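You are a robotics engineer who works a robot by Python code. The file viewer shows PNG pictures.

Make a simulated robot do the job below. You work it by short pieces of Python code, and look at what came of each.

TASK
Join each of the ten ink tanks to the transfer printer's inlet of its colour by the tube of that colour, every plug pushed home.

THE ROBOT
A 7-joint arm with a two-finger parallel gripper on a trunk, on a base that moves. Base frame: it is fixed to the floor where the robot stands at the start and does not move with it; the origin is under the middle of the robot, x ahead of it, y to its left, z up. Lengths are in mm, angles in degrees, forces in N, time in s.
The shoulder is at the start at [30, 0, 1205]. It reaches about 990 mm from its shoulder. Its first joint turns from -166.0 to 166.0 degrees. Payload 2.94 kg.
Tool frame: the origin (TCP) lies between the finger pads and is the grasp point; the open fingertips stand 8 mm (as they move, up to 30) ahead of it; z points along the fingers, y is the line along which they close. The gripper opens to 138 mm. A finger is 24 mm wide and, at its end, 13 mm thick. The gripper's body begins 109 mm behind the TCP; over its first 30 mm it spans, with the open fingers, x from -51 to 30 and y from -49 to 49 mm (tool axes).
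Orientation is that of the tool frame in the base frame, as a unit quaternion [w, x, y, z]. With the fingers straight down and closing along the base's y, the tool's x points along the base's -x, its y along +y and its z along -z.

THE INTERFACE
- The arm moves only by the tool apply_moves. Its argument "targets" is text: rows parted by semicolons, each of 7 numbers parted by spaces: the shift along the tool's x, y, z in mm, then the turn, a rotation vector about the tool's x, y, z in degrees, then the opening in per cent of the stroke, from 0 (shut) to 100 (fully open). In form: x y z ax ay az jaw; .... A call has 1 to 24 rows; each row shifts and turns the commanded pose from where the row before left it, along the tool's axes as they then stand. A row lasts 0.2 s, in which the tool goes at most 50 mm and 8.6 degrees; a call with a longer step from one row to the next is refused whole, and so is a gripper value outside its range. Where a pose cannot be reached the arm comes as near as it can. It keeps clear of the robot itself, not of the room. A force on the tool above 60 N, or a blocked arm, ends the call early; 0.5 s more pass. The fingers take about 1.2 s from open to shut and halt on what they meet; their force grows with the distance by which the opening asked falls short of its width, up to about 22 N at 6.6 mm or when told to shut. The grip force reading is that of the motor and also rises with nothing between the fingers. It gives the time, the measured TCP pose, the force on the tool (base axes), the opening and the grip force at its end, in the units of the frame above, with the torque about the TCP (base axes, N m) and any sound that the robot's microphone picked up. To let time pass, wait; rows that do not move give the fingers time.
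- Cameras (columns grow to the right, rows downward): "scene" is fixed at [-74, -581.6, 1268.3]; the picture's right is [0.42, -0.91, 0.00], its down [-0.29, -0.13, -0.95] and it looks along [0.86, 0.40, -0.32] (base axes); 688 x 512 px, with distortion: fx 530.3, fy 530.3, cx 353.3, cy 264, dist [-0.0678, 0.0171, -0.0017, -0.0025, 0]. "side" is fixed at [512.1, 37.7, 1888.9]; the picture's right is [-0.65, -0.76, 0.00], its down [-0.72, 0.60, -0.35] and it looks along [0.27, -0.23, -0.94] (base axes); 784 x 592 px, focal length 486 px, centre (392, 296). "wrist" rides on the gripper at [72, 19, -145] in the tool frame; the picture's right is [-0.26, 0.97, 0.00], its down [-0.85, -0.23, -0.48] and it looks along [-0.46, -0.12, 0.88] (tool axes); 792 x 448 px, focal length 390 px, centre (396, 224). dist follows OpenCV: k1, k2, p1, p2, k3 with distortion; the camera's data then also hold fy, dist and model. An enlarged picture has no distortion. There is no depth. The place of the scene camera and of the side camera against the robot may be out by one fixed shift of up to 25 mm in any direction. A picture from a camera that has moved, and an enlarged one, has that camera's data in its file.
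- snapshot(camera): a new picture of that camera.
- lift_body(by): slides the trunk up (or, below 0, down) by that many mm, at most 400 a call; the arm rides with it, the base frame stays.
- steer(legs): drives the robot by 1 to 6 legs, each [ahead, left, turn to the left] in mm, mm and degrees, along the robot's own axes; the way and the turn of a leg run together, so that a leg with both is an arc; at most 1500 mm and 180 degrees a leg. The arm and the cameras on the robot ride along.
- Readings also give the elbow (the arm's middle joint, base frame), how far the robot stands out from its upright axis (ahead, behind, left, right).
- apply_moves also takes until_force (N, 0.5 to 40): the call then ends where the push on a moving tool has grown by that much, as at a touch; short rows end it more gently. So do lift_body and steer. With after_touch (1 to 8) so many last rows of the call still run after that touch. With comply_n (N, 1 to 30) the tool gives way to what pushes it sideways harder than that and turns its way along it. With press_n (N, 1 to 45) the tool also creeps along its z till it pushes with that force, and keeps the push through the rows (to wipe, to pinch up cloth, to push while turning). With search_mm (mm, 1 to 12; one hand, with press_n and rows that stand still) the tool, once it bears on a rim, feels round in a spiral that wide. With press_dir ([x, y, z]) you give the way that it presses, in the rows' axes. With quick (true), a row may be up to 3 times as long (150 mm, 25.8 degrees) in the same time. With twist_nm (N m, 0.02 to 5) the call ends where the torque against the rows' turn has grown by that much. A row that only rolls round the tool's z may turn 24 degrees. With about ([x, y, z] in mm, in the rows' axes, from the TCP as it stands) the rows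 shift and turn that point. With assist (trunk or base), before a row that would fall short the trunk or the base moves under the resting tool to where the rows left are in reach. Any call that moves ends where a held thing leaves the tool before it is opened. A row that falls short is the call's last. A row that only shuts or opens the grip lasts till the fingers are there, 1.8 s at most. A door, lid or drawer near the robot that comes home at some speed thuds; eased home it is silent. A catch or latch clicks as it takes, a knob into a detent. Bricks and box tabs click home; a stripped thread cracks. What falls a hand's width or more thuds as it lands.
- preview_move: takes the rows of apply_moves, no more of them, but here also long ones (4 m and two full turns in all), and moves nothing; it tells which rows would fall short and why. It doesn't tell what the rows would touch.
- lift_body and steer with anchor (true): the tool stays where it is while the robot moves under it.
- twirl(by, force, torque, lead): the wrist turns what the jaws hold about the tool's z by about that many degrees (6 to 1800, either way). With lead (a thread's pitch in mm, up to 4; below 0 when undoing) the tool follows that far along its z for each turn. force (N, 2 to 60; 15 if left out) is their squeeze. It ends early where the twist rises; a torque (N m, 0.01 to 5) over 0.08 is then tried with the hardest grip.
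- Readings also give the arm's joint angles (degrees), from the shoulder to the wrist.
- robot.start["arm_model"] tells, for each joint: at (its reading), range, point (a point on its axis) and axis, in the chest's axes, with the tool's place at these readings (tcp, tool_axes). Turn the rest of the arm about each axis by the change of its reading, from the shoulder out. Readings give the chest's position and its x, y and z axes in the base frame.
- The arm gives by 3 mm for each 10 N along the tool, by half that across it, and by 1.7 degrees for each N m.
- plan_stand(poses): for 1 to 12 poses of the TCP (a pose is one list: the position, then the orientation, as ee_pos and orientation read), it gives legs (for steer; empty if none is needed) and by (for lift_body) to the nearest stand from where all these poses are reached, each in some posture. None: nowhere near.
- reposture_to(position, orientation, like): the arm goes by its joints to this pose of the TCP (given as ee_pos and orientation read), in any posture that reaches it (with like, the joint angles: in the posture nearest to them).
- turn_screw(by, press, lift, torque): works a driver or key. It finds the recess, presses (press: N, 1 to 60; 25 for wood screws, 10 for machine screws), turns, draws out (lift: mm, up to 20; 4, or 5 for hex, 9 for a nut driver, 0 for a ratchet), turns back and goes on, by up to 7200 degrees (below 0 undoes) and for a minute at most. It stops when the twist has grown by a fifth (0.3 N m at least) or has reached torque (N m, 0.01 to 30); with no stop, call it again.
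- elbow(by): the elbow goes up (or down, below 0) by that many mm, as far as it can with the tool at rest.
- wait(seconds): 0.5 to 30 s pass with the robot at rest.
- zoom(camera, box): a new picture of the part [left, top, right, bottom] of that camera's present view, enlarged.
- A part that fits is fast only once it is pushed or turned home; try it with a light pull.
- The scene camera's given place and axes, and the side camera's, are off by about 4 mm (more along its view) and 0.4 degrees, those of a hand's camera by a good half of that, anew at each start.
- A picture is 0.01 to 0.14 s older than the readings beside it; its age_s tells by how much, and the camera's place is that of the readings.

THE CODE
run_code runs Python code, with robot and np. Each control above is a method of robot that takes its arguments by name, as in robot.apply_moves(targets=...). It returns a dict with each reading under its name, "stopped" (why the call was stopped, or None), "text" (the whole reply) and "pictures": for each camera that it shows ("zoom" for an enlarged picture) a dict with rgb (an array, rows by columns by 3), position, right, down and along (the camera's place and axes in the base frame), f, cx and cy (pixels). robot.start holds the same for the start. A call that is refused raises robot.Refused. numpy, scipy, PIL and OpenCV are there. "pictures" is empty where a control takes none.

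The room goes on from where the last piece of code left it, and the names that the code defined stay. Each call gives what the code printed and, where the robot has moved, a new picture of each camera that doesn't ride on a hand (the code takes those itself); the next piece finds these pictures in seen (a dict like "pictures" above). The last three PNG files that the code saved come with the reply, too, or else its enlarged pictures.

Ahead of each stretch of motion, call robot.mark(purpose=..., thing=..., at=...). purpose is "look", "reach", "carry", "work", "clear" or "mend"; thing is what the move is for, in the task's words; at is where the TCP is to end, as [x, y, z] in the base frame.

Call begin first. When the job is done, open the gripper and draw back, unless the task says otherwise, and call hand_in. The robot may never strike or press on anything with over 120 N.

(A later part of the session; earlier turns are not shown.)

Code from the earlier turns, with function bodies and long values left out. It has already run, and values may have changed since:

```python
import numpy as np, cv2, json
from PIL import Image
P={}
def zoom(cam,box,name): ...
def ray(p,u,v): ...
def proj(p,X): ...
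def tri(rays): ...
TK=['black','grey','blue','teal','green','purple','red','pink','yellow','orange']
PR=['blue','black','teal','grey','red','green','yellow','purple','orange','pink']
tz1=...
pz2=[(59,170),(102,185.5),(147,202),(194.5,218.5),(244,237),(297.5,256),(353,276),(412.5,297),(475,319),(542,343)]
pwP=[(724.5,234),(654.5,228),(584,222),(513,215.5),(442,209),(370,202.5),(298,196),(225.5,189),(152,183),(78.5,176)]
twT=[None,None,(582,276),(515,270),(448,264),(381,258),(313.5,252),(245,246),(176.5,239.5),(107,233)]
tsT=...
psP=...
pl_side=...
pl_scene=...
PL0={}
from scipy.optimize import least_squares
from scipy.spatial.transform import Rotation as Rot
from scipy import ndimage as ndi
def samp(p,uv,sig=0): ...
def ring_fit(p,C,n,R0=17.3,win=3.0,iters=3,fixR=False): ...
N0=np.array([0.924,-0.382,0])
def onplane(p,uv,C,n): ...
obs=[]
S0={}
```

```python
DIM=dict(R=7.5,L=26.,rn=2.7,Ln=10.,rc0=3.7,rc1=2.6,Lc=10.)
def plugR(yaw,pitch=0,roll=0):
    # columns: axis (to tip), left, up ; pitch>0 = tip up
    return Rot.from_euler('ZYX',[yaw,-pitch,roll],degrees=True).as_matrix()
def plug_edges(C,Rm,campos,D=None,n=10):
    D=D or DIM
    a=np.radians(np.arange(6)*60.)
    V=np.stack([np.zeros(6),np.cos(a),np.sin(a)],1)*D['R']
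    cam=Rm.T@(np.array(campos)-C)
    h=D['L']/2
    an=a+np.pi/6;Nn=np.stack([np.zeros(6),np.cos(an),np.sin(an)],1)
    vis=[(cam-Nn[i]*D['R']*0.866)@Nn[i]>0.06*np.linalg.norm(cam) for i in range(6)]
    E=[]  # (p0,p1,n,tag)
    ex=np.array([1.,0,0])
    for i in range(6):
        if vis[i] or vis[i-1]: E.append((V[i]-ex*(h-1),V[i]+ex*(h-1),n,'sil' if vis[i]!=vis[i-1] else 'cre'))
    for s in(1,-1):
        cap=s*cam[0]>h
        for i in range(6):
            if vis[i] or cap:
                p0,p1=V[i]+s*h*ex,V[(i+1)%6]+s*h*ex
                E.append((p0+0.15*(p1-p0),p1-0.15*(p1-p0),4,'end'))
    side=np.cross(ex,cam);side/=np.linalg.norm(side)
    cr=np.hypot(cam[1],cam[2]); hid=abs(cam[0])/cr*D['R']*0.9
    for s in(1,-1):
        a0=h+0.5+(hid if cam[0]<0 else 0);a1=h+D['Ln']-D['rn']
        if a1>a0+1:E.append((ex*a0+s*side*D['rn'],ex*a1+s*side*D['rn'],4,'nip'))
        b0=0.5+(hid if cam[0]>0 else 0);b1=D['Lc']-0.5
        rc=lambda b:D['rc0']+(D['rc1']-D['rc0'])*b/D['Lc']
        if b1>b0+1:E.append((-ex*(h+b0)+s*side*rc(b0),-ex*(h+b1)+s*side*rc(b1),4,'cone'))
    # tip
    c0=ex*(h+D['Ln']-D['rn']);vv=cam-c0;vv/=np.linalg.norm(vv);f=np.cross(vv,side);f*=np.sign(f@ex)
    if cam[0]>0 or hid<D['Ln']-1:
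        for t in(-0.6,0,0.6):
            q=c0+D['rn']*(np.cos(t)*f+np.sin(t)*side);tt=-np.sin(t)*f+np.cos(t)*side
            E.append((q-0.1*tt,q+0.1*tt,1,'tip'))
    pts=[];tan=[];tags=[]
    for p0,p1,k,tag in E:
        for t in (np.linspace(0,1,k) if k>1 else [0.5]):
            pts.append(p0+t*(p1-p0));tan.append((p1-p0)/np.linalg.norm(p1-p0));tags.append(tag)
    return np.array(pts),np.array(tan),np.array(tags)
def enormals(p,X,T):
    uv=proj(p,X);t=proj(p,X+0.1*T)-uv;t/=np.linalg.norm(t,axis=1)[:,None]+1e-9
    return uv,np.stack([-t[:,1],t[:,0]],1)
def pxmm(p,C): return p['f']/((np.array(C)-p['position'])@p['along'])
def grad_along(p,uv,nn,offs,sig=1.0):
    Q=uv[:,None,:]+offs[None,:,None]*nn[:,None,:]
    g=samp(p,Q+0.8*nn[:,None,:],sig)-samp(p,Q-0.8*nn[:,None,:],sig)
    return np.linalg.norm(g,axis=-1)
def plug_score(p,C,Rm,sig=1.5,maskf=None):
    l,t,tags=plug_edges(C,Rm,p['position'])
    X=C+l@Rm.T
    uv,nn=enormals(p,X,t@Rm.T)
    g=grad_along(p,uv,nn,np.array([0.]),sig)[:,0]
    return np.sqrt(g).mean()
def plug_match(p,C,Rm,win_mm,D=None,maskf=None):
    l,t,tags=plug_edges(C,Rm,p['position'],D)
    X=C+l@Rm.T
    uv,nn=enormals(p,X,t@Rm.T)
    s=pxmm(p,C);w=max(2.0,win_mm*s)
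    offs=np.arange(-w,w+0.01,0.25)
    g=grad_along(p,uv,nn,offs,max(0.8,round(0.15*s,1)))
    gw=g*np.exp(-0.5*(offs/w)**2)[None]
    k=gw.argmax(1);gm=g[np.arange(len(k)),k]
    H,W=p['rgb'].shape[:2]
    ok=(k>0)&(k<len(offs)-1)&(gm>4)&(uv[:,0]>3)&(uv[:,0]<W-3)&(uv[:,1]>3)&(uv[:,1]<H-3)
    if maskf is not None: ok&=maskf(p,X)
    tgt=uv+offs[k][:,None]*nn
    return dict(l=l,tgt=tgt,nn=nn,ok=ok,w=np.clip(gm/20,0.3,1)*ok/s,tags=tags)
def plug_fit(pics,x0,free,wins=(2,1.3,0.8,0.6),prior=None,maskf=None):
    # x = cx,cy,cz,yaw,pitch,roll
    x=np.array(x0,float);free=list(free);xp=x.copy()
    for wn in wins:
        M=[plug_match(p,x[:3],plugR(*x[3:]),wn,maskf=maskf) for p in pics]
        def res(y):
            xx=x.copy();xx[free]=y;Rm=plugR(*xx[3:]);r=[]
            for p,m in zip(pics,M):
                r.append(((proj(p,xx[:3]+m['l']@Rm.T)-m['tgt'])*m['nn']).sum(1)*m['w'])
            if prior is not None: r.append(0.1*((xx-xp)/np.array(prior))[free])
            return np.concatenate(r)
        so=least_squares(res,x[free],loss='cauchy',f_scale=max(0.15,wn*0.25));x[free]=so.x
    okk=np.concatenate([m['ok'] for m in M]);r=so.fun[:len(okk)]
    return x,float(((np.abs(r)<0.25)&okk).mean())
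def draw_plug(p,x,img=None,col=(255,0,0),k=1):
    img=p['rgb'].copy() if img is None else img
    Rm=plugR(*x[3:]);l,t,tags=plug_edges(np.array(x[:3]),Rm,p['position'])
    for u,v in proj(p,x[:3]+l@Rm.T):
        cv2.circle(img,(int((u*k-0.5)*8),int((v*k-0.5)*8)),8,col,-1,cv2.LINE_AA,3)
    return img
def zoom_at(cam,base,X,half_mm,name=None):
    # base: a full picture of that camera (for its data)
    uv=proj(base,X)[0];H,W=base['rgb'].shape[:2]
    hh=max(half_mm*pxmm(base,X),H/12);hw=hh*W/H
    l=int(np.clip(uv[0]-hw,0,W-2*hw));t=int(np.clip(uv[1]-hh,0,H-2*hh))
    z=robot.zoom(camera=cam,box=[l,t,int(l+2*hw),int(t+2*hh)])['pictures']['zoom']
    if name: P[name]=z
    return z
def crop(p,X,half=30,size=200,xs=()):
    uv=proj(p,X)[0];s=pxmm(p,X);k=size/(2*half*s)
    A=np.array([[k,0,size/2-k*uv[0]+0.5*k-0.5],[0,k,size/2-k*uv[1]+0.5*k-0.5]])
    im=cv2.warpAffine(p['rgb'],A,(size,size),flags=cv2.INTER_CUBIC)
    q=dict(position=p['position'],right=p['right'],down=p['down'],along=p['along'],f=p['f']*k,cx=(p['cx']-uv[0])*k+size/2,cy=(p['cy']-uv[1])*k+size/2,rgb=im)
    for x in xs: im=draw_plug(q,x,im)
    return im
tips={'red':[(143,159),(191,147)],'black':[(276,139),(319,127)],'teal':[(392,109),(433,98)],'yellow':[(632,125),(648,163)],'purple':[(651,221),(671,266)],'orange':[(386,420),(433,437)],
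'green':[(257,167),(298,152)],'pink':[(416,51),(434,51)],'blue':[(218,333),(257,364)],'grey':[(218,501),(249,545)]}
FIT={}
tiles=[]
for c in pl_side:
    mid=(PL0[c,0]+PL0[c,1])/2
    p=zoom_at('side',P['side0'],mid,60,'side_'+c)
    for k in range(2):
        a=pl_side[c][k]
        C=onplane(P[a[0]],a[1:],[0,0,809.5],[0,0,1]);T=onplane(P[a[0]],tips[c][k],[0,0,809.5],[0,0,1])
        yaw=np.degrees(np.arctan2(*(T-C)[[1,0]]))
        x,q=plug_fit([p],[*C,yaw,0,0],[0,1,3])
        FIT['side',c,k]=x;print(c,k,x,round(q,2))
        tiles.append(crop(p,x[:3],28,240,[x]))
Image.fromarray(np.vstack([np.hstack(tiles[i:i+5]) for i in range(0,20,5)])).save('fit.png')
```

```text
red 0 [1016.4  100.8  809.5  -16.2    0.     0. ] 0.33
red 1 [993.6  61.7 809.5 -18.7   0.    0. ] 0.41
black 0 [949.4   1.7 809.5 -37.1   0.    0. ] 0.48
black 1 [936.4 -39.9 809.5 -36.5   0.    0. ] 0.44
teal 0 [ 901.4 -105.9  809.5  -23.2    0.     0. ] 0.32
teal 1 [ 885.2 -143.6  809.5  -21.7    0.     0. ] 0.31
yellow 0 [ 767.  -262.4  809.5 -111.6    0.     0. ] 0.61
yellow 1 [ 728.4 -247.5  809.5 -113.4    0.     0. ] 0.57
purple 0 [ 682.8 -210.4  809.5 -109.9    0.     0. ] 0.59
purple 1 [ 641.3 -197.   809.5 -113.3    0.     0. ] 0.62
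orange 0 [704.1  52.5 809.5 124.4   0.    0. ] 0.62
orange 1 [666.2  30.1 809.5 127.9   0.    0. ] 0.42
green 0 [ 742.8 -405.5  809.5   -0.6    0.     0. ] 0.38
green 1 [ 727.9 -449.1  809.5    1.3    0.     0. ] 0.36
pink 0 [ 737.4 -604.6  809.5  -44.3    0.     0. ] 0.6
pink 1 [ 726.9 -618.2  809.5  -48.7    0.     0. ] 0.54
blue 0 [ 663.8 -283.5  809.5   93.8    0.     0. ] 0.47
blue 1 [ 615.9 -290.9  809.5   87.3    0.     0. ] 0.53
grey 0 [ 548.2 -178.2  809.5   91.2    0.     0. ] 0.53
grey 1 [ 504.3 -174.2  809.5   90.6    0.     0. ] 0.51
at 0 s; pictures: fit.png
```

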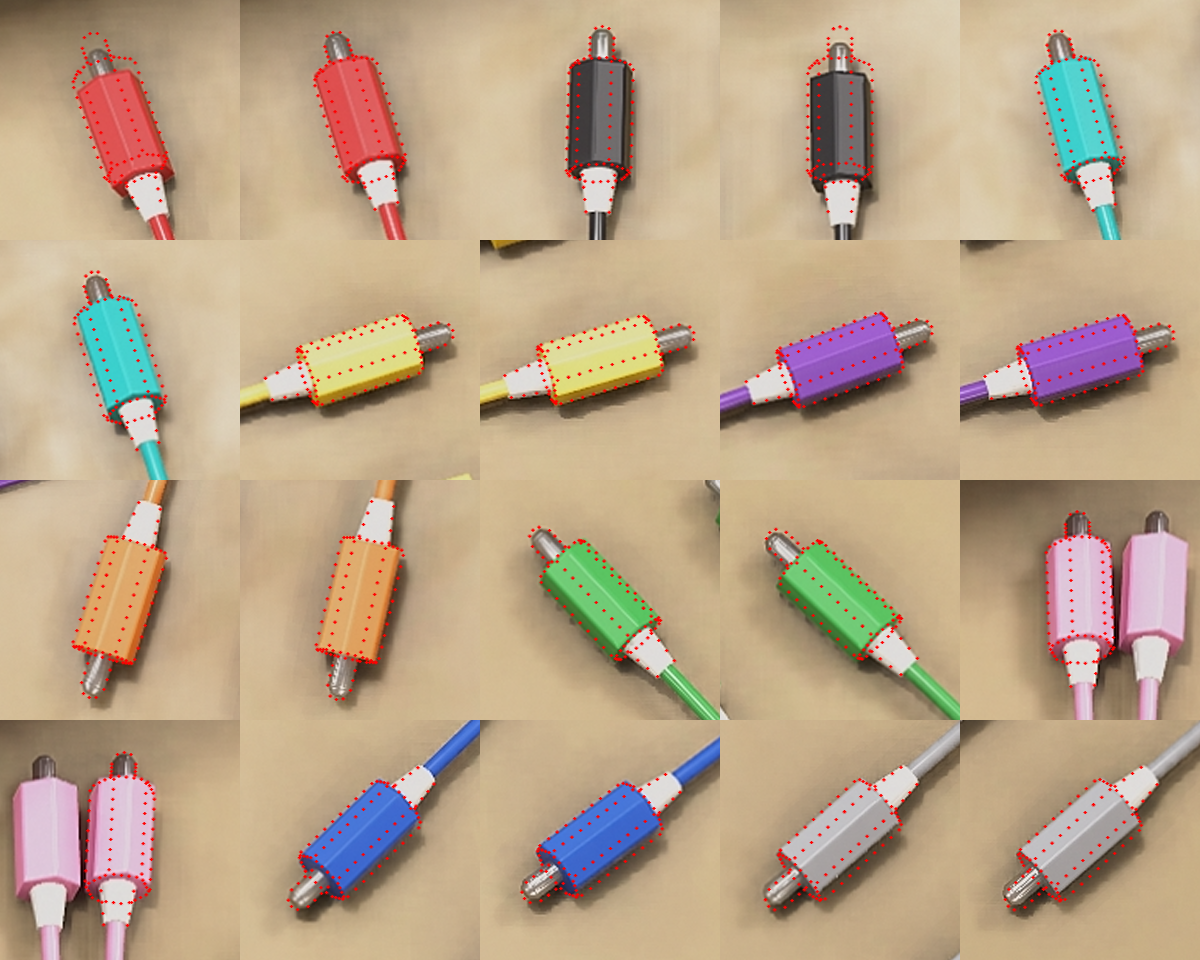

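```python
def coarse(p,x,rng=3,step=1.0,yaws=(0,),sig=None):
    best=None;x=np.array(x,float)
    s=pxmm(p,x[:3]);sig=sig or round(max(1.0,0.35*s),1)
    for dy in yaws:
        Rm=plugR(x[3]+dy,x[4],x[5])
        l,t,tags=plug_edges(x[:3],Rm,p['position'])
        X=x[:3]+l@Rm.T
        uv,nn=enormals(p,X,t@Rm.T)
        g=np.arange(-rng,rng+0.01,step);G=np.array([(a,b,0) for a in g for b in g])
        duv=proj(p,x[:3]+G)-proj(p,x[:3])
        Q=uv[None]+duv[:,None]
        gr=np.linalg.norm(samp(p,Q+0.8*nn,sig)-samp(p,Q-0.8*nn,sig),axis=-1)
        sc=np.sqrt(gr).mean(1);k=sc.argmax()
        if best is None or sc[k]>best[0]: best=(sc[k],np.r_[x[:3]+G[k],x[3]+dy,x[4:]])
    return best[1]
DIM.update(R=7.5,L=25.6,Ln=9.5)
def fit_dims(items,keys=('R','L','rn','Ln','rc0','rc1')):
    Ms=[plug_match(p,x[:3],plugR(*x[3:]),0.8) for p,x in items]
    def res(y):
        D=dict(DIM);D.update(zip(keys,y));r=[]
        for (p,x),m in zip(items,Ms):
            Rm=plugR(*x[3:]);l,_,_=plug_edges(x[:3],Rm,p['position'],D)
            if len(l)!=len(m['l']): l=m['l']
            r.append(((proj(p,x[:3]+l@Rm.T)-m['tgt'])*m['nn']).sum(1)*m['w'])
        return np.concatenate(r)
    so=least_squares(res,[DIM[k] for k in keys],loss='cauchy',f_scale=0.2)
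    DIM.update(zip(keys,map(float,so.x)))
for it in range(3):
    items=[];tiles=[]
    for c in pl_side:
        p=P['side_'+c]
        for k in range(2):
            x=FIT['side',c,k].copy();x[5]=30
            x=coarse(p,x,4,0.5,(-3,0,3))
            x,q=plug_fit([p],x,[0,1,3],wins=(1,0.8,0.6))
            FIT['side',c,k]=x;items.append((p,x))
            if it==2: print(c,k,x,round(q,2));tiles.append(crop(p,x[:3],28,240,[x]))
    fit_dims(items);print(DIM)
Image.fromarray(np.vstack([np.hstack(tiles[i:i+5]) for i in range(0,20,5)])).save('fit.png')
```

```text
{'R': 7.469678619407468, 'L': 25.80160503449298, 'rn': 2.685851995462414, 'Ln': 9.493320425199075, 'rc0': 4.018853641692211, 'rc1': 2.7187496218128975, 'Lc': 10.0}
{'R': 7.462754219917266, 'L': 25.8885322692425, 'rn': 2.6794786074339125, 'Ln': 9.472794957614562, 'rc0': 4.0745842548318665, 'rc1': 2.7382401177648372, 'Lc': 10.0}
red 0 [1013.   101.6  809.5  -14.9    0.    30. ] 0.82
red 1 [993.9  61.5 809.5 -18.5   0.   30. ] 0.79
black 0 [949.5   1.6 809.5 -36.9   0.   30. ] 0.72
black 1 [933.7 -38.2 809.5 -35.4   0.   30. ] 0.74
teal 0 [ 901.6 -105.8  809.5  -23.5    0.    30. ] 0.77
teal 1 [ 885.3 -143.6  809.5  -21.7    0.    30. ] 0.72
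yellow 0 [ 766.9 -262.4  809.5 -111.5    0.    30. ] 0.82
yellow 1 [ 728.3 -247.5  809.5 -113.2    0.    30. ] 0.83
purple 0 [ 682.8 -210.5  809.5 -109.8    0.    30. ] 0.84
purple 1 [ 641.3 -197.   809.5 -113.5    0.    30. ] 0.83
orange 0 [704.1  52.6 809.5 124.    0.   30. ] 0.77
orange 1 [666.2  30.2 809.5 128.3   0.   30. ] 0.71
green 0 [ 742.9 -405.4  809.5   -1.     0.    30. ] 0.84
green 1 [ 727.9 -448.5  809.5    2.2    0.    30. ] 0.86
pink 0 [ 737.7 -604.8  809.5  -44.     0.    30. ] 0.89
pink 1 [ 727.1 -618.4  809.5  -48.6    0.    30. ] 0.89
blue 0 [ 664.  -283.4  809.5   94.1    0.    30. ] 0.84
blue 1 [ 616.4 -290.9  809.5   86.3    0.    30. ] 0.86
grey 0 [ 548.9 -178.1  809.5   89.5    0.    30. ] 0.88
grey 1 [ 504.9 -174.1  809.5   88.9    0.    30. ] 0.94
{'R': 7.4569380329488215, 'L': 25.92775352380368, 'rn': 2.673452624864348, 'Ln': 9.466674084308515, 'rc0': 4.094410683097599, 'rc1': 2.733123061865664, 'Lc': 10.0}
at 0 s; pictures: fit.png
```

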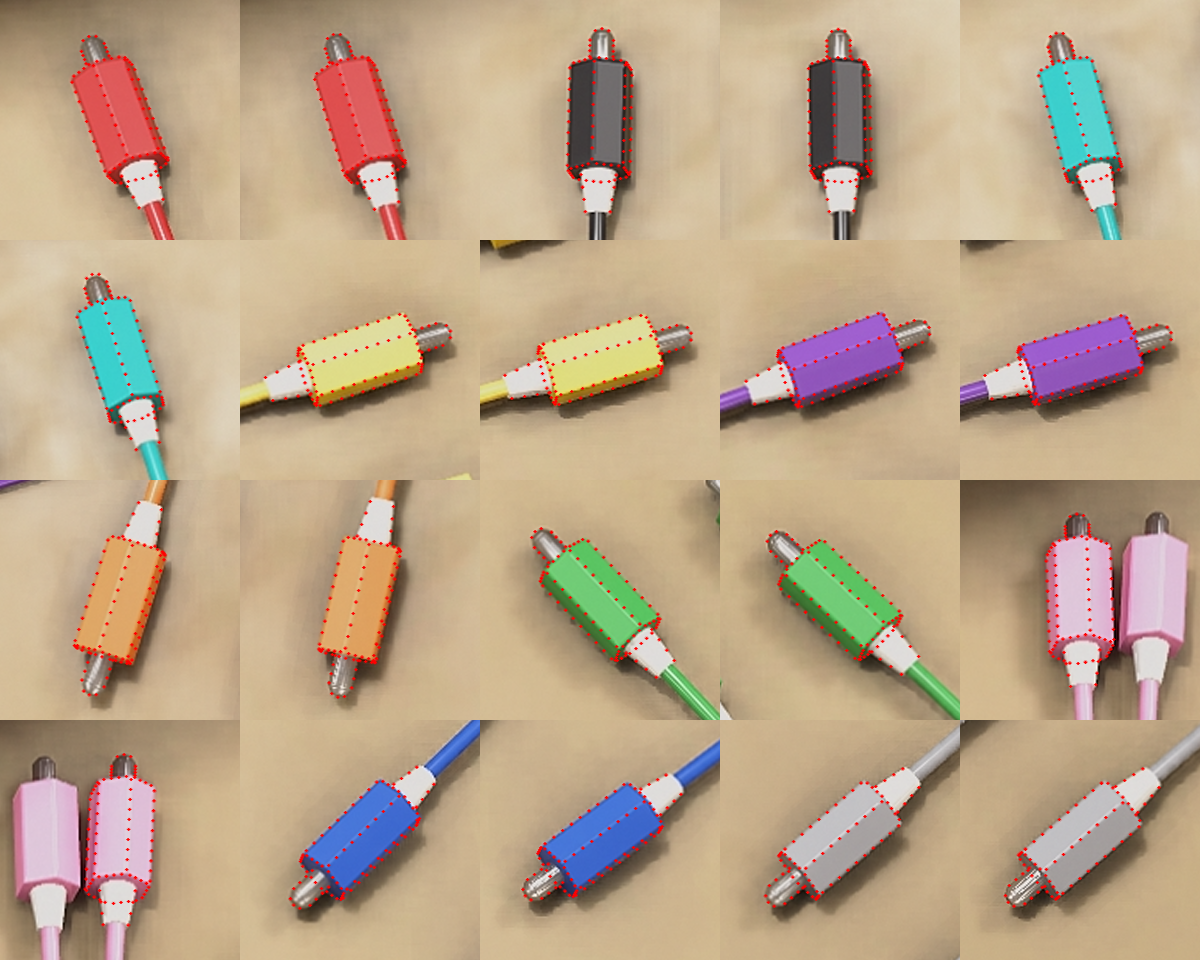

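```python
tiles=[]
for c in pl_side:
    mid=(PL0[c,0]+PL0[c,1])/2
    p=zoom_at('scene',P['scene0'],mid,60,'scene_'+c)
    for k in range(2):
        x=FIT['side',c,k].copy();x[:2]=PL0[c,k][:2]
        a=pl_scene[c][k];x[:3]=onplane(P[a[0]],a[1:],[0,0,809.5],[0,0,1])
        x=coarse(p,x,5,0.5)
        x,q=plug_fit([p],x,[0,1],wins=(1,0.8,0.6))
        FIT['scene',c,k]=x;print('scene',c,k,x-FIT['side',c,k],round(q,2));tiles.append(crop(p,x[:3],28,160,[x]))
wpos={'grey':[('wC',366,127),('wC',366,68)],'blue':[('wC',258,310),('wC',231,258)],'purple':[('wC',363,309),('wC',371,258)],'yellow':[('wC',318,412),('wC',326,369)],
'green':[('wC',133,428),('wC',73,424)],'teal':[('wT',309,104),('wT',237,97)],'black':[('wT',509,122),('wT',435,115)],'red':[None,('wT',619,158)],'pink':[('wP',155,60),('wP',123,52)]}
wpos['grey'][0]=('wC',373,133)
for c in wpos:
    a=[q for q in wpos[c] if q][0]
    p=zoom_at('wrist',P['wrist0'],np.mean([onplane(P[a[0]],a[1:],[0,0,809.5],[0,0,1]) for a in wpos[c] if a],0),60,'wrist_'+c)
    for k in range(2):
        a=wpos[c][k]
        if a is None: continue
        x=FIT['side',c,k].copy();x[:3]=onplane(P[a[0]],a[1:],[0,0,809.5],[0,0,1])
        x=coarse(p,x,4,0.5)
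        x,q=plug_fit([p],x,[0,1,3],wins=(1,0.8,0.6))
        FIT['wrist',c,k]=x;print('wrist',c,k,x-FIT['side',c,k],round(q,2));tiles.append(crop(p,x[:3],28,160,[x]))
while len(tiles)%8: tiles.append(tiles[0]*0)
Image.fromarray(np.vstack([np.hstack(tiles[i:i+8]) for i in range(0,len(tiles),8)])).save('fit.png')
```

```text
scene red 0 [ 0.4 -3.7  0.   0.   0.   0. ] 0.89
scene red 1 [ 0.3 -3.6  0.   0.   0.   0. ] 0.88
scene black 0 [ 0.7 -3.2  0.   0.   0.   0. ] 0.74
scene black 1 [ 0.6 -3.1  0.   0.   0.   0. ] 0.74
scene teal 0 [ 0.6 -2.6  0.   0.   0.   0. ] 0.73
scene teal 1 [ 1.4 -1.6  0.   0.   0.   0. ] 0.49
scene yellow 0 [ 1.1 -1.9  0.   0.   0.   0. ] 0.74
scene yellow 1 [ 1.6 -2.   0.   0.   0.   0. ] 0.83
scene purple 0 [ 2.2 -2.4  0.   0.   0.   0. ] 0.92
scene purple 1 [ 2.7 -2.4  0.   0.   0.   0. ] 0.88
scene orange 0 [ 3.7 -2.7  0.   0.   0.   0. ] 0.69
scene orange 1 [ 6.4 -0.6  0.   0.   0.   0. ] 0.52
scene green 0 [ 1.6 -0.4  0.   0.   0.   0. ] 0.76
scene green 1 [ 0.7 -0.4  0.   0.   0.   0. ] 0.93
scene pink 0 [0.  1.6 0.  0.  0.  0. ] 0.63
scene pink 1 [0.5 1.7 0.  0.  0.  0. ] 0.73
scene blue 0 [ 2.3 -1.9  0.   0.   0.   0. ] 0.83
scene blue 1 [ 2.7 -1.7  0.   0.   0.   0. ] 0.91
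scene grey 0 [ 3.8 -2.5  0.   0.   0.   0. ] 0.85
scene grey 1 [ 4.2 -2.5  0.   0.   0.   0. ] 0.86
wrist grey 0 [-7.8  4.7  0.  -0.2  0.   0. ] 0.89
wrist grey 1 [-7.6  4.8  0.  -0.1  0.   0. ] 0.88
wrist blue 0 [-8.8  5.1  0.  -0.2  0.   0. ] 0.8
wrist blue 1 [-8.4  5.2  0.  -0.2  0.   0. ] 0.83
wrist purple 0 [-8.7  4.7  0.  -0.1  0.   0. ] 0.83
wrist purple 1 [-8.4  4.7  0.  -0.   0.   0. ] 0.83
wrist yellow 0 [-9.3  4.8  0.  -0.1  0.   0. ] 0.77
wrist yellow 1 [-9.   4.9  0.   0.   0.   0. ] 0.81
wrist green 0 [-9.1  5.8  0.  -0.1  0.   0. ] 0.74
wrist green 1 [-9.5  6.2  0.  -0.2  0.   0. ] 0.87
wrist teal 0 [-9.6  3.9  0.  -0.9  0.   0. ] 0.87
wrist teal 1 [-8.   3.8  0.  -2.8  0.   0. ] 0.67
wrist black 0 [-9.6  3.5  0.  -0.3  0.   0. ] 0.66
wrist black 1 [-9.7  3.7  0.  -0.3  0.   0. ] 0.71
wrist red 1 [-9.7  3.2  0.  -0.3  0.   0. ] 0.73
wrist pink 0 [-10.3   7.7   0.   -0.1   0.    0. ] 0.93
wrist pink 1 [-10.1   7.7   0.   -0.2   0.    0. ] 0.88
at 0 s; pictures: fit.png
```

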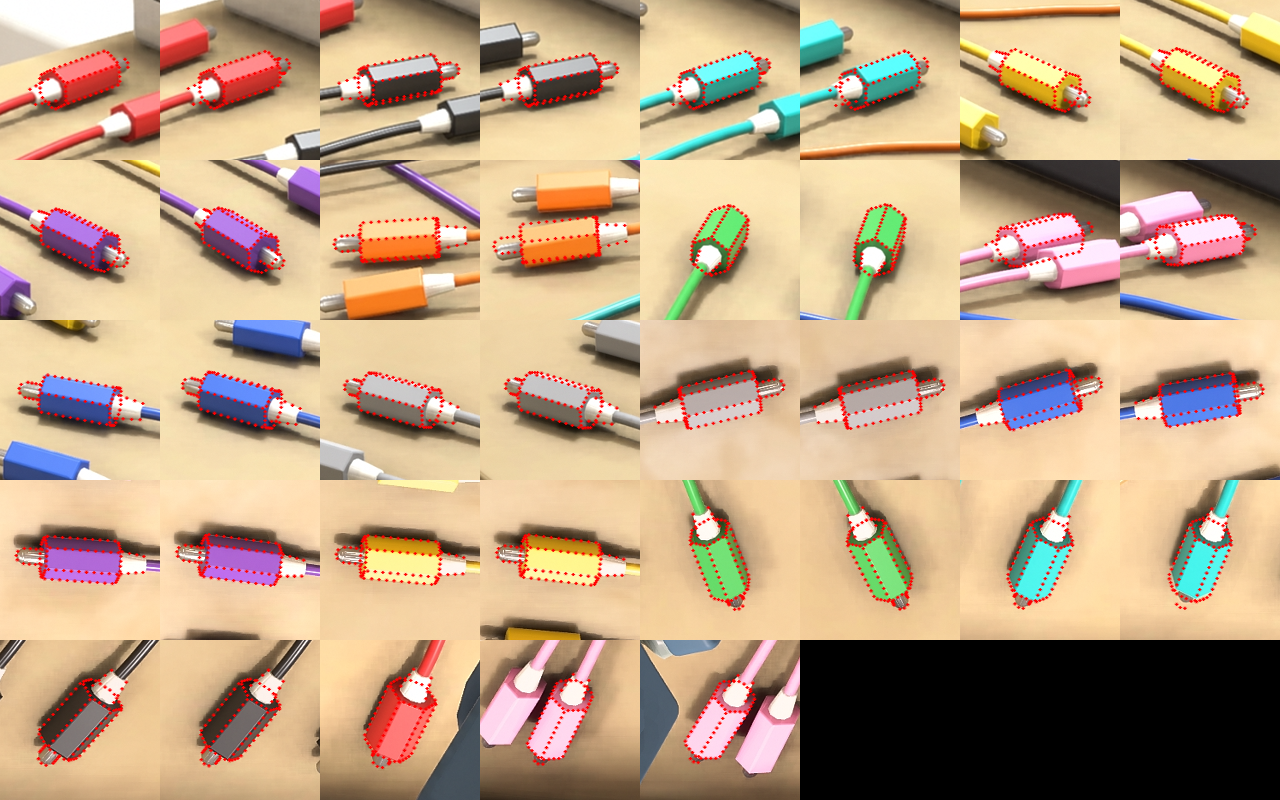

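```python
def q2R(q): return Rot.from_quat([q[1],q[2],q[3],q[0]]).as_matrix()
def R2q(R): q=Rot.from_matrix(R).as_quat();return [float(q[3]),float(q[0]),float(q[1]),float(q[2])]
def camR(p): return np.stack([p['right'],p['down'],p['along']],1)
CAL={'scene':np.zeros(6),'side':np.zeros(6),'wrist':np.zeros(6)}
def fixcam(p,cam,cal=None):
    # cal: shift (camera axes), rotvec deg (camera axes)
    c=CAL[cam] if cal is None else cal
    Rc=camR(p);U,_,Vt=np.linalg.svd(Rc);Rc=U@Vt
    q=dict(p);q['position']=np.array(p['position'])+Rc@c[:3]
    Rn=Rc@Rot.from_rotvec(np.radians(c[3:6])).as_matrix()
    q['right'],q['down'],q['along']=Rn.T
    return q
def lite(p): return {k:v for k,v in p.items() if k in('position','right','down','along','f','cx','cy','fy','dist')}
OBS=[(cam,pid,lite(P[pic]),uv) for cam,pid,pic,uv in obs]
bad={('scene','teal',1),('scene','orange',1),('wrist','teal',1),('scene','green',0)}
for (cam,c,k),x in FIT.items():
    if (cam,c,k) in bad: continue
    p=P[cam+'_'+c];OBS.append((cam,('G',c,k),lite(p),proj(p,x[:3])[0]))
def sock(dv,dev,c):
    # dv: x,y,z of socket 0, normal yaw (deg, pointing into the face), pitch
    i=(TK if dev=='T' else PR).index(c);a=np.radians(dv[3])
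    return np.array(dv[:3])+i*dv[4]*np.array([np.sin(a),-np.cos(a),0])
gk=[(c,k) for c in pl_side for k in range(2)]
y0=np.r_[np.zeros(21),1063,92,851,-22.4,39,905,-325,851,-22.4,39,809,np.concatenate([FIT['side',c,k][:2] for c,k in gk])]
def unpack(y):
    cal={}
    for j,cam in enumerate(['scene','side','wrist']):
        c=y[3+6*j:9+6*j].copy()
        if cam!='wrist': c[:3]+=camR(P[cam+'0']).T@y[:3]
        cal[cam]=c
    return cal,y[21:26],y[26:31],y[31],y[32:].reshape(-1,2)
def res(y):
    cal,dT,dP,zp,G=unpack(y);r=[]
    for cam,pid,p,uv in OBS:
        X=np.r_[G[gk.index(pid[1:])],zp] if pid[0]=='G' else sock(dT if pid[0]=='T' else dP,*pid)
        q=fixcam(p,cam,cal[cam]);r.append((proj(q,X)[0]-uv)/pxmm(q,X)/0.15)
    r.append(y[:3]/14)
    r.append(y[3:9]/np.array([3,3,5,.3,.3,.3]));r.append(y[9:15]/np.array([3,3,5,.3,.3,.3]));r.append(y[15:21]/np.array([1.7,1.7,2.5,.17,.17,.17]))
    return np.concatenate(r)
so=least_squares(res,y0,loss='soft_l1',f_scale=2)
cal,dT,dP,zp,G=unpack(so.x)
np.set_printoptions(precision=2)
print('shift',so.x[:3],so.x[3:21].reshape(3,6));print(dT,dP,zp);print('rms',np.sqrt(np.mean(so.fun[:-21]**2))*0.15)
cov=np.linalg.inv(so.jac.T@so.jac);print(np.sqrt(np.diag(cov))[:32])
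CAL.update(cal);Y_BA=so.x.copy()
ZT=zp-6.5
sd=fixcam(P['side0'],'side');sc=fixcam(P['scene0'],'scene');wr=fixcam(P['wrist0'],'wrist')
A0=(dT[3]+dP[3])/2
U=np.array([np.cos(np.radians(A0)),np.sin(np.radians(A0)),0]);V=np.array([-U[1],U[0],0]);Z=np.array([0,0,1.])
def uvz(X): X=np.array(X);return np.array([X@U,X@V,X[2]])
def W_(u,v,z): return u*U+v*V+z*Z
for n,p,uv in [('FL',sd,(249,507)),('FL',sc,(127,316)),('FR',wr,(161,82)),('front',wr,(790,160)),('left',sd,(209,312)),('right',sd,(558,210))]:
    print(n,uvz(onplane(p,uv,[0,0,ZT],Z)))
print('T',uvz(sock(dT,'T','black')),uvz(sock(dT,'T','orange')));print('P',uvz(sock(dP,'P','blue')),uvz(sock(dP,'P','pink')))
for c,k in gk: print(c,k,uvz(np.r_[G[gk.index((c,k))],zp]),round(FIT['side',c,k][3]-A0,1))
z1c=fixcam(P['z1'],'scene');z2c=fixcam(P['z2'],'scene');sTc=fixcam(P['sT'],'side');sPc=fixcam(P['sP'],'side')
print('cap orange',uvz(tri([ray(z1c,533,153),ray(sTc,677,17)])[0]))
print('tank top corner',uvz(tri([ray(z1c,509,193),ray(sTc,731,86)])[0]))
print('rack top',uvz(onplane(z1c,(503,336),sock(dT,'T','orange'),U)))
print('printer top',uvz(onplane(z2c,(300,88),sock(dP,'P','blue'),U)),uvz(onplane(z2c,(670,195),sock(dP,'P','blue'),U)),'bottom',uvz(onplane(z2c,(620,445),sock(dP,'P','blue'),U)))
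```

```text
shift [-10.3    4.18   0.93] [[-2.77 -0.14 -3.66  0.01  0.08 -0.18]
 [ 0.18 -2.09  3.76  0.02 -0.15 -0.03]
 [-0.02  0.13  0.18 -0.18 -0.03 -0.15]]
[1055.27   97.35  851.6   -22.23   38.95] [ 898.85 -320.54  851.61  -22.24   38.93] 808.5106537295648
rms 0.05314298251921673
[3.48 2.93 3.52 2.75 2.83 4.09 0.02 0.13 0.05 2.85 2.66 4.1  0.1  0.08 0.12 1.69 1.69 2.47 0.06 0.07 0.12 4.55 2.91 3.51 0.13 0.21 3.73 2.31 3.51 0.13 0.21
 3.68]
FL [490.71 525.57 802.01]
FL [483.55 516.16 802.01]
FR [ 487.01 -367.86  802.01]
front [482.62 507.48 802.01]
left [934.56 527.3  802.01]
right [ 932.83 -369.72  802.01]
T [939.94 489.48 851.6 ] [939.97 138.9  851.6 ]
P [953.31  43.48 851.61] [ 953.28 -306.9   851.61]
red 0 [891.91 479.13 808.51] 7.3
red 1 [889.43 434.72 808.51] 3.8
black 0 [871.09 362.44 808.51] -14.7
black 1 [871.52 319.62 808.51] -13.2
teal 0 [867.52 244.92 808.51] -1.3
teal 1 [866.7  203.74 808.51] 0.6
yellow 0 [802.2   49.06 808.51] -89.3
yellow 1 [760.82  48.14 808.51] -91.0
purple 0 [704.7   65.11 808.51] -87.5
purple 1 [661.27  61.84 808.51] -91.2
orange 0 [624.74 316.51 808.51] 146.2
orange 1 [598.1  281.28 808.51] 150.6
green 0 [834.28 -92.04 808.51] 21.3
green 1 [ 836.65 -137.62  808.51] 24.4
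pink 0 [ 904.77 -278.21  808.51] -21.8
pink 1 [ 900.24 -294.74  808.51] -26.4
blue 0 [715.06  -9.41 808.51] 116.4
blue 1 [673.82 -34.29 808.51] 108.6
grey 0 [568.71  44.25 808.51] 111.7
grey 1 [526.55  31.31 808.51] 111.2
cap orange [988.16 138.74 975.57]
tank top corner [950.23 123.11 962.81]
rack top [939.97 113.47 884.65]
printer top [ 953.31 -139.39  964.52] [ 953.31 -355.45  960.68] bottom [ 953.31 -356.45  807.64]
at 0 s; pictures: none, as the robot has not moved
```

```python
import time
AM=robot.start['arm_model']
Q0=np.array(AM['at']);PT=np.array(AM['point']);AX=np.array(AM['axis']);RNG=np.array(AM['range'])
def fk(q):
    R=np.eye(3);t=np.zeros(3);pts=[]
    for i in range(7):
        pts.append(R@PT[i]+t)
        Ri=Rot.from_rotvec(AX[i]/np.linalg.norm(AX[i])*np.radians(q[i]-Q0[i])).as_matrix()
        t=t+R@(PT[i]-Ri@PT[i]);R=R@Ri
    return R@np.array(AM['tcp'])+t,R@np.array(AM['tool_axes']).T,np.array(pts)
def toolR(yaw,tilt):
    # yaw: plug direction in base frame; tilt: fingers lean forward by this much from straight down
    a=np.radians(yaw);d=np.array([np.cos(a),np.sin(a),0]);l=np.array([-d[1],d[0],0]);t=np.radians(tilt)
    z=np.sin(t)*d-np.cos(t)*Z
    return np.stack([np.cross(l,z),l,z],1)
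def ik(p,R,q0,wreg=0.01):
    def f(q):
        pp,RR,_=fk(q);return np.r_[pp-p,3*np.degrees(Rot.from_matrix(RR@R.T).as_rotvec()),wreg*(q-q0)]
    so=least_squares(f,np.clip(q0,RNG[:,0]+3,RNG[:,1]-3),bounds=(RNG[:,0]+2,RNG[:,1]-2));return so.x,np.linalg.norm(so.fun[:6])
Rb=Rot.from_euler('z',A0,degrees=True).as_matrix()
def test(C,yaw,tilt,stand,cz):
    R=toolR(yaw,tilt);p=C-22*R[:,2]
    pc=Rb.T@(p-W_(stand[0],stand[1],cz));Rc=Rb.T@R
    wv=pc-272*Rc[:,2]-np.array([30,0,0]);az=np.degrees(np.arctan2(wv[1],wv[0]))
    q,e=ik(pc,Rc,np.array([-az,45,0,70,0,50,-(yaw-A0-az)*1.0]))
    return np.round(q),round(e,1),round(np.linalg.norm(wv))
print(fk(np.array([0,45,0,70,0,65,30]))[1])
for cz in(1204,1140):
  print(cz)
  for dev,c in [('T','black'),('T','grey'),('T','teal'),('T','orange'),('P','blue'),('P','purple'),('P','pink')]:
    for tilt in(30,36,42): print(dev,c,tilt,test(sock(dT if dev=='T' else dP,dev,c)-13*U,A0,tilt,(173,92),cz))
for c,k in gk: print(c,k,test(np.r_[G[gk.index((c,k))],zp],FIT['side',c,k][3],35,(173,92),1160))
```

```text
[[-0.87  0.5  -0.  ]
 [ 0.5   0.87  0.  ]
 [ 0.   -0.   -1.  ]]
1204
T black 30 (array([-37.,  85., -12.,  26.,  -9.,  45.,  44.]), np.float64(0.0), 707)
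T black 36 (array([-42.,  80., -19.,  41., -11.,  32.,  51.]), np.float64(0.0), 689)
T black 42 (array([-48.,  80., -28.,  49.,  -9.,  23.,  58.]), np.float64(0.0), 674)
T grey 30 (array([-36.,  78., -13.,  43.,  -8.,  36.,  42.]), np.float64(0.0), 686)
T grey 36 (array([-42.,  76., -20.,  52.,  -8.,  25.,  48.]), np.float64(0.0), 667)
T grey 42 (array([-49.,  77., -30.,  59.,  -4.,  16.,  53.]), np.float64(0.0), 651)
T teal 30 (array([-33.,  70., -14.,  60.,  -5.,  24.,  35.]), np.float64(0.0), 649)
T teal 36 (array([-39.,  69., -21.,  67.,  -3.,  14.,  38.]), np.float64(0.0), 629)
T teal 42 (array([-45.,  71., -29.,  73.,   4.,   5.,  39.]), np.float64(0.0), 612)
T orange 30 (array([-7., 60., -3., 80., -0., 10.,  6.]), np.float64(0.0), 587)
T orange 36 (array([-8., 59., -5., 86.,  1., -1.,  6.]), np.float64(0.0), 565)
T orange 42 (array([ -9.,  60.,  -6.,  91.,   3., -12.,   5.]), np.float64(0.0), 546)
P blue 30 (array([ 7., 62.,  3., 76.,  0., 12., -6.]), np.float64(0.0), 600)
P blue 36 (array([ 8., 61.,  5., 83., -1.,  1., -6.]), np.float64(0.0), 578)
P blue 42 (array([  9.,  61.,   6.,  88.,  -3., -10.,  -5.]), np.float64(0.0), 559)
P purple 30 (array([ 33.,  76.,  12.,  47.,   7.,  32., -38.]), np.float64(0.0), 679)
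P purple 36 (array([ 39.,  74.,  20.,  56.,   6.,  22., -43.]), np.float64(0.0), 659)
P purple 42 (array([ 46.,  75.,  29.,  62.,   1.,  13., -47.]), np.float64(0.0), 643)
P pink 30 (array([ 35.,  93.,  10.,  11.,  10.,  51., -42.]), np.float64(3.5), 719)
P pink 36 (array([ 40.,  84.,  17.,  33.,  11.,  36., -50.]), np.float64(0.0), 701)
P pink 42 (array([ 46.,  82.,  26.,  43.,  11.,  26., -57.]), np.float64(0.0), 685)
1140
T black 30 (array([-38.,  77., -11.,  32.,  -9.,  47.,  42.]), np.float64(0.0), 701)
T black 36 (array([-42.,  73., -17.,  45., -11.,  35.,  49.]), np.float64(0.0), 681)
T black 42 (array([-48.,  72., -26.,  54., -11.,  25.,  55.]), np.float64(0.0), 664)
T grey 30 (array([-36.,  71., -12.,  46.,  -8.,  39.,  40.]), np.float64(0.0), 680)
T grey 36 (array([-42.,  68., -19.,  56.,  -9.,  28.,  46.]), np.float64(0.0), 659)
T grey 42 (array([-48.,  69., -28.,  63.,  -7.,  19.,  51.]), np.float64(0.0), 641)
T teal 30 (array([-32.,  63., -12.,  63.,  -6.,  29.,  34.]), np.float64(0.0), 642)
T teal 36 (array([-38.,  62., -20.,  70.,  -5.,  18.,  38.]), np.float64(0.0), 621)
T teal 42 (array([-45.,  63., -28.,  76.,  -0.,   9.,  39.]), np.float64(0.0), 601)
T orange 30 (array([-7., 53., -3., 82., -1., 15.,  6.]), np.float64(0.0), 580)
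T orange 36 (array([-8., 52., -5., 89.,  0.,  4.,  6.]), np.float64(0.0), 555)
T orange 42 (array([-10.,  51.,  -6.,  94.,   2.,  -7.,   5.]), np.float64(0.0), 534)
P blue 30 (array([ 7., 55.,  3., 78.,  1., 17., -6.]), np.float64(0.0), 593)
P blue 36 (array([ 8., 53.,  5., 85., -0.,  6., -6.]), np.float64(0.0), 569)
P blue 42 (array([10., 53.,  6., 91., -2., -5., -6.]), np.float64(0.0), 547)
P purple 30 (array([ 33.,  69.,  12.,  50.,   8.,  36., -37.]), np.float64(0.0), 673)
P purple 36 (array([ 38.,  67.,  18.,  59.,   8.,  25., -42.]), np.float64(0.0), 651)
P purple 42 (array([ 45.,  67.,  27.,  66.,   5.,  16., -46.]), np.float64(0.0), 633)
P pink 30 (array([ 35.,  86.,  10.,  14.,   9.,  56., -40.]), np.float64(0.1), 713)
P pink 36 (array([ 40.,  76.,  16.,  38.,  11.,  38., -47.]), np.float64(0.0), 693)
P pink 42 (array([ 46.,  74.,  24.,  48.,  12.,  28., -54.]), np.float64(0.0), 675)
red 0 (array([-45.,  71., -19.,  61.,  -5.,  19.,  40.]), np.float64(0.0), 647)
red 1 (array([-44.,  68., -21.,  69.,  -3.,  15.,  41.]), np.float64(0.0), 625)
black 0 (array([-49.,  68., -29.,  75.,  -7.,  19.,  63.]), np.float64(0.0), 604)
black 1 (array([-47.,  65., -29.,  82.,  -3.,  13.,  54.]), np.float64(0.0), 581)
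teal 0 (array([-30.,  57., -17.,  95.,   5.,  -3.,  21.]), np.float64(0.0), 532)
teal 1 (array([-21.,  55., -11.,  98.,   4.,  -6.,  13.]), np.float64(0.0), 519)
yellow 0 (array([-24.,  68., -21.,  70., -18.,  54., 116.]), np.float64(0.0), 620)
yellow 1 (array([-27.,  64., -22.,  81., -19.,  49., 119.]), np.float64(0.0), 585)
purple 0 (array([-35.,  58., -25.,  96., -19.,  40., 122.]), np.float64(0.0), 526)
purple 1 (array([-37.,  56., -26., 103., -19.,  38., 127.]), np.float64(0.0), 495)
orange 0 (array([  -4.,   62.,   14.,   80.,   14.,   64., -142.]), np.float64(0.0), 587)
orange 1 (array([  -3.,   59.,   12.,   87.,   13.,   62., -148.]), np.float64(0.0), 563)
green 0 (array([ 51.,  63.,  34.,  91.,   2.,  11., -62.]), np.float64(0.0), 545)
green 1 (array([ 53.,  66.,  32.,  83.,   8.,  20., -74.]), np.float64(0.0), 577)
pink 0 (array([ 33.,  68.,   6.,  65.,   1.,  12., -11.]), np.float64(0.0), 636)
pink 1 (array([31., 69.,  3., 64.,  0., 13., -5.]), np.float64(0.0), 639)
blue 0 (array([  29.,   71.,   11.,   60.,   12.,   77., -144.]), np.float64(0.0), 648)
blue 1 (array([  36.,   65.,   12.,   74.,   13.,   69., -144.]), np.float64(0.0), 608)
grey 0 (array([  37.,   53.,   15.,  105.,   15.,   51., -149.]), np.float64(0.0), 487)
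grey 1 (array([  42.,   50.,   14.,  112.,   14.,   48., -153.]), np.float64(0.0), 456)
at 0 s; pictures: none, as the robot has not moved
```

```python
def tablemap(pics,u0=460,u1=1000,v0=-400,v1=560,s=1.5,z=None,grid=True):
    z=ZT+3 if z is None else z
    vv=v1-(np.arange(int((v1-v0)*s))+0.5)/s;uu=u1-(np.arange(int((u1-u0)*s))+0.5)/s
    X=uu[:,None,None]*U+vv[None,:,None]*V+z*Z
    out=np.zeros((len(uu),len(vv),3),np.uint8)
    for p in pics:
        uv=proj(p,X.reshape(-1,3)).reshape(len(uu),len(vv),2).astype(np.float32)-0.5
        H,W=p['rgb'].shape[:2]
        m=(uv[...,0]>=0)&(uv[...,0]<=W-1)&(uv[...,1]>=0)&(uv[...,1]<=H-1)
        im=cv2.remap(p['rgb'],uv[...,0],uv[...,1],cv2.INTER_CUBIC);out[m]=im[m]
    if grid:
        for v in range(int(np.ceil(v0/50)*50),int(v1),50):
            x=int((v1-v)*s);cv2.line(out,(x,out.shape[0]-8),(x,out.shape[0]),(255,255,255),1);cv2.putText(out,str(v),(x-14,out.shape[0]-11),0,0.4,(255,255,255),1,cv2.LINE_AA)
        for u in range(int(np.ceil(u0/50)*50),int(u1),50):
            y=int((u1-u)*s);cv2.line(out,(0,y),(8,y),(255,255,255),1);cv2.putText(out,str(u),(10,y+4),0,0.4,(255,255,255),1,cv2.LINE_AA)
    return out
def sidemap(name='map.png',**kw):
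    boxes=[[190,255,430,436],[190,345,430,526],[380,180,640,376],[380,290,640,486]]
    pics=[fixcam(robot.zoom(camera='side',box=b)['pictures']['zoom'],'side') for b in boxes]
    full=fixcam(robot.snapshot(camera='side')['pictures']['side'],'side')
    im=tablemap([full]+pics,**kw);Image.fromarray(im).save(name);return pics
MP=sidemap()
```

```text
at 0 s; pictures: map.png
```

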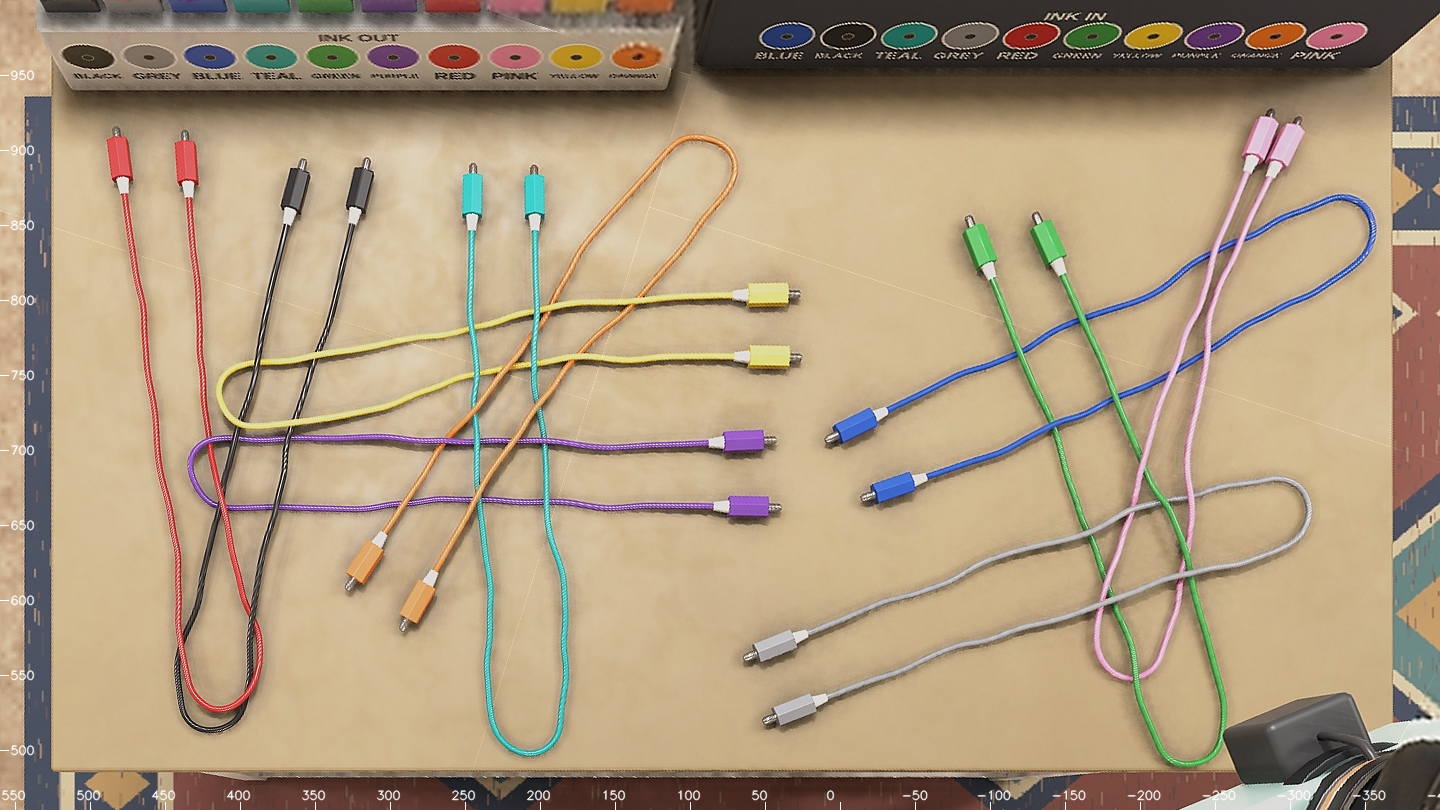

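```python
LAST=robot.start
def show(r):
    print('t',r['clock'],'stop',r['stopped'],'uvz',uvz(r['ee_pos']),'F(uvz)',uvz(r['wrist_force']),'gap',r['finger_gap'],r['finger_force'],'q',np.round(r['joint angles']).tolist())
    extra=[l for l in r['text'].split('\n') if l.split(':')[0] not in('clock','ee_pos','orientation','wrist_force','torque','finger_gap','finger_force','joint angles','elbow','trunk travel left (down, up)','robot x, y, heading','stands out','chest position','chest axes')]
    if extra: print('  >>',' | '.join(extra))
tgt=W_(170,92,0);d=tgt[:2]-np.array([3.7,0.4]);h=np.radians(A0)/2
loc=np.array([[np.cos(h),np.sin(h)],[-np.sin(h),np.cos(h)]])@d/(np.sin(h)/h)
print(loc)
robot.mark(purpose='reach',thing='yellow tube plug',at=[458,-332,1191])
LAST=robot.steer(legs=[[float(loc[0]),float(loc[1]),float(A0)]])
print(LAST['text']);print(uvz([*LAST['robot x, y, heading'][:2],0]))
w1=robot.snapshot(camera='wrist')['pictures']['wrist'];P['wrist1']=w1
Image.fromarray(w1['rgb']).save('w.png')
```

```text
[182.14  56.74]
clock: 1.8
ee_pos: [462.1, -335.6, 1189.5]
orientation: [0.0, 0.193, 0.981, 0.0]
wrist_force: [-0.1, 0.2, -0.7]
torque: [0.02, 0.01, 0.03]
finger_gap: 138.0
finger_force: 0.0
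joint angles: [4.0, 8.6, -31.5, 103.9, 4.8, 68.8, -37.0]
elbow: [286.5, -46.3, 1556.0]
trunk travel left (down, up): [-425.0, 29.0]
robot x, y, heading: [191.2, 17.8, -22.5]
stands out: [435.0, 283.0, 283.0, 318.0]
chest position: [191.8, 19.2, 1204.8]
chest axes: [[0.925, -0.3801, -0.0004], [0.3801, 0.925, 0.0], [0.0004, -0.0001, 1.0]]
[170.24  88.84   0.  ]
at 2 s; pictures: scene, side, w.png
```

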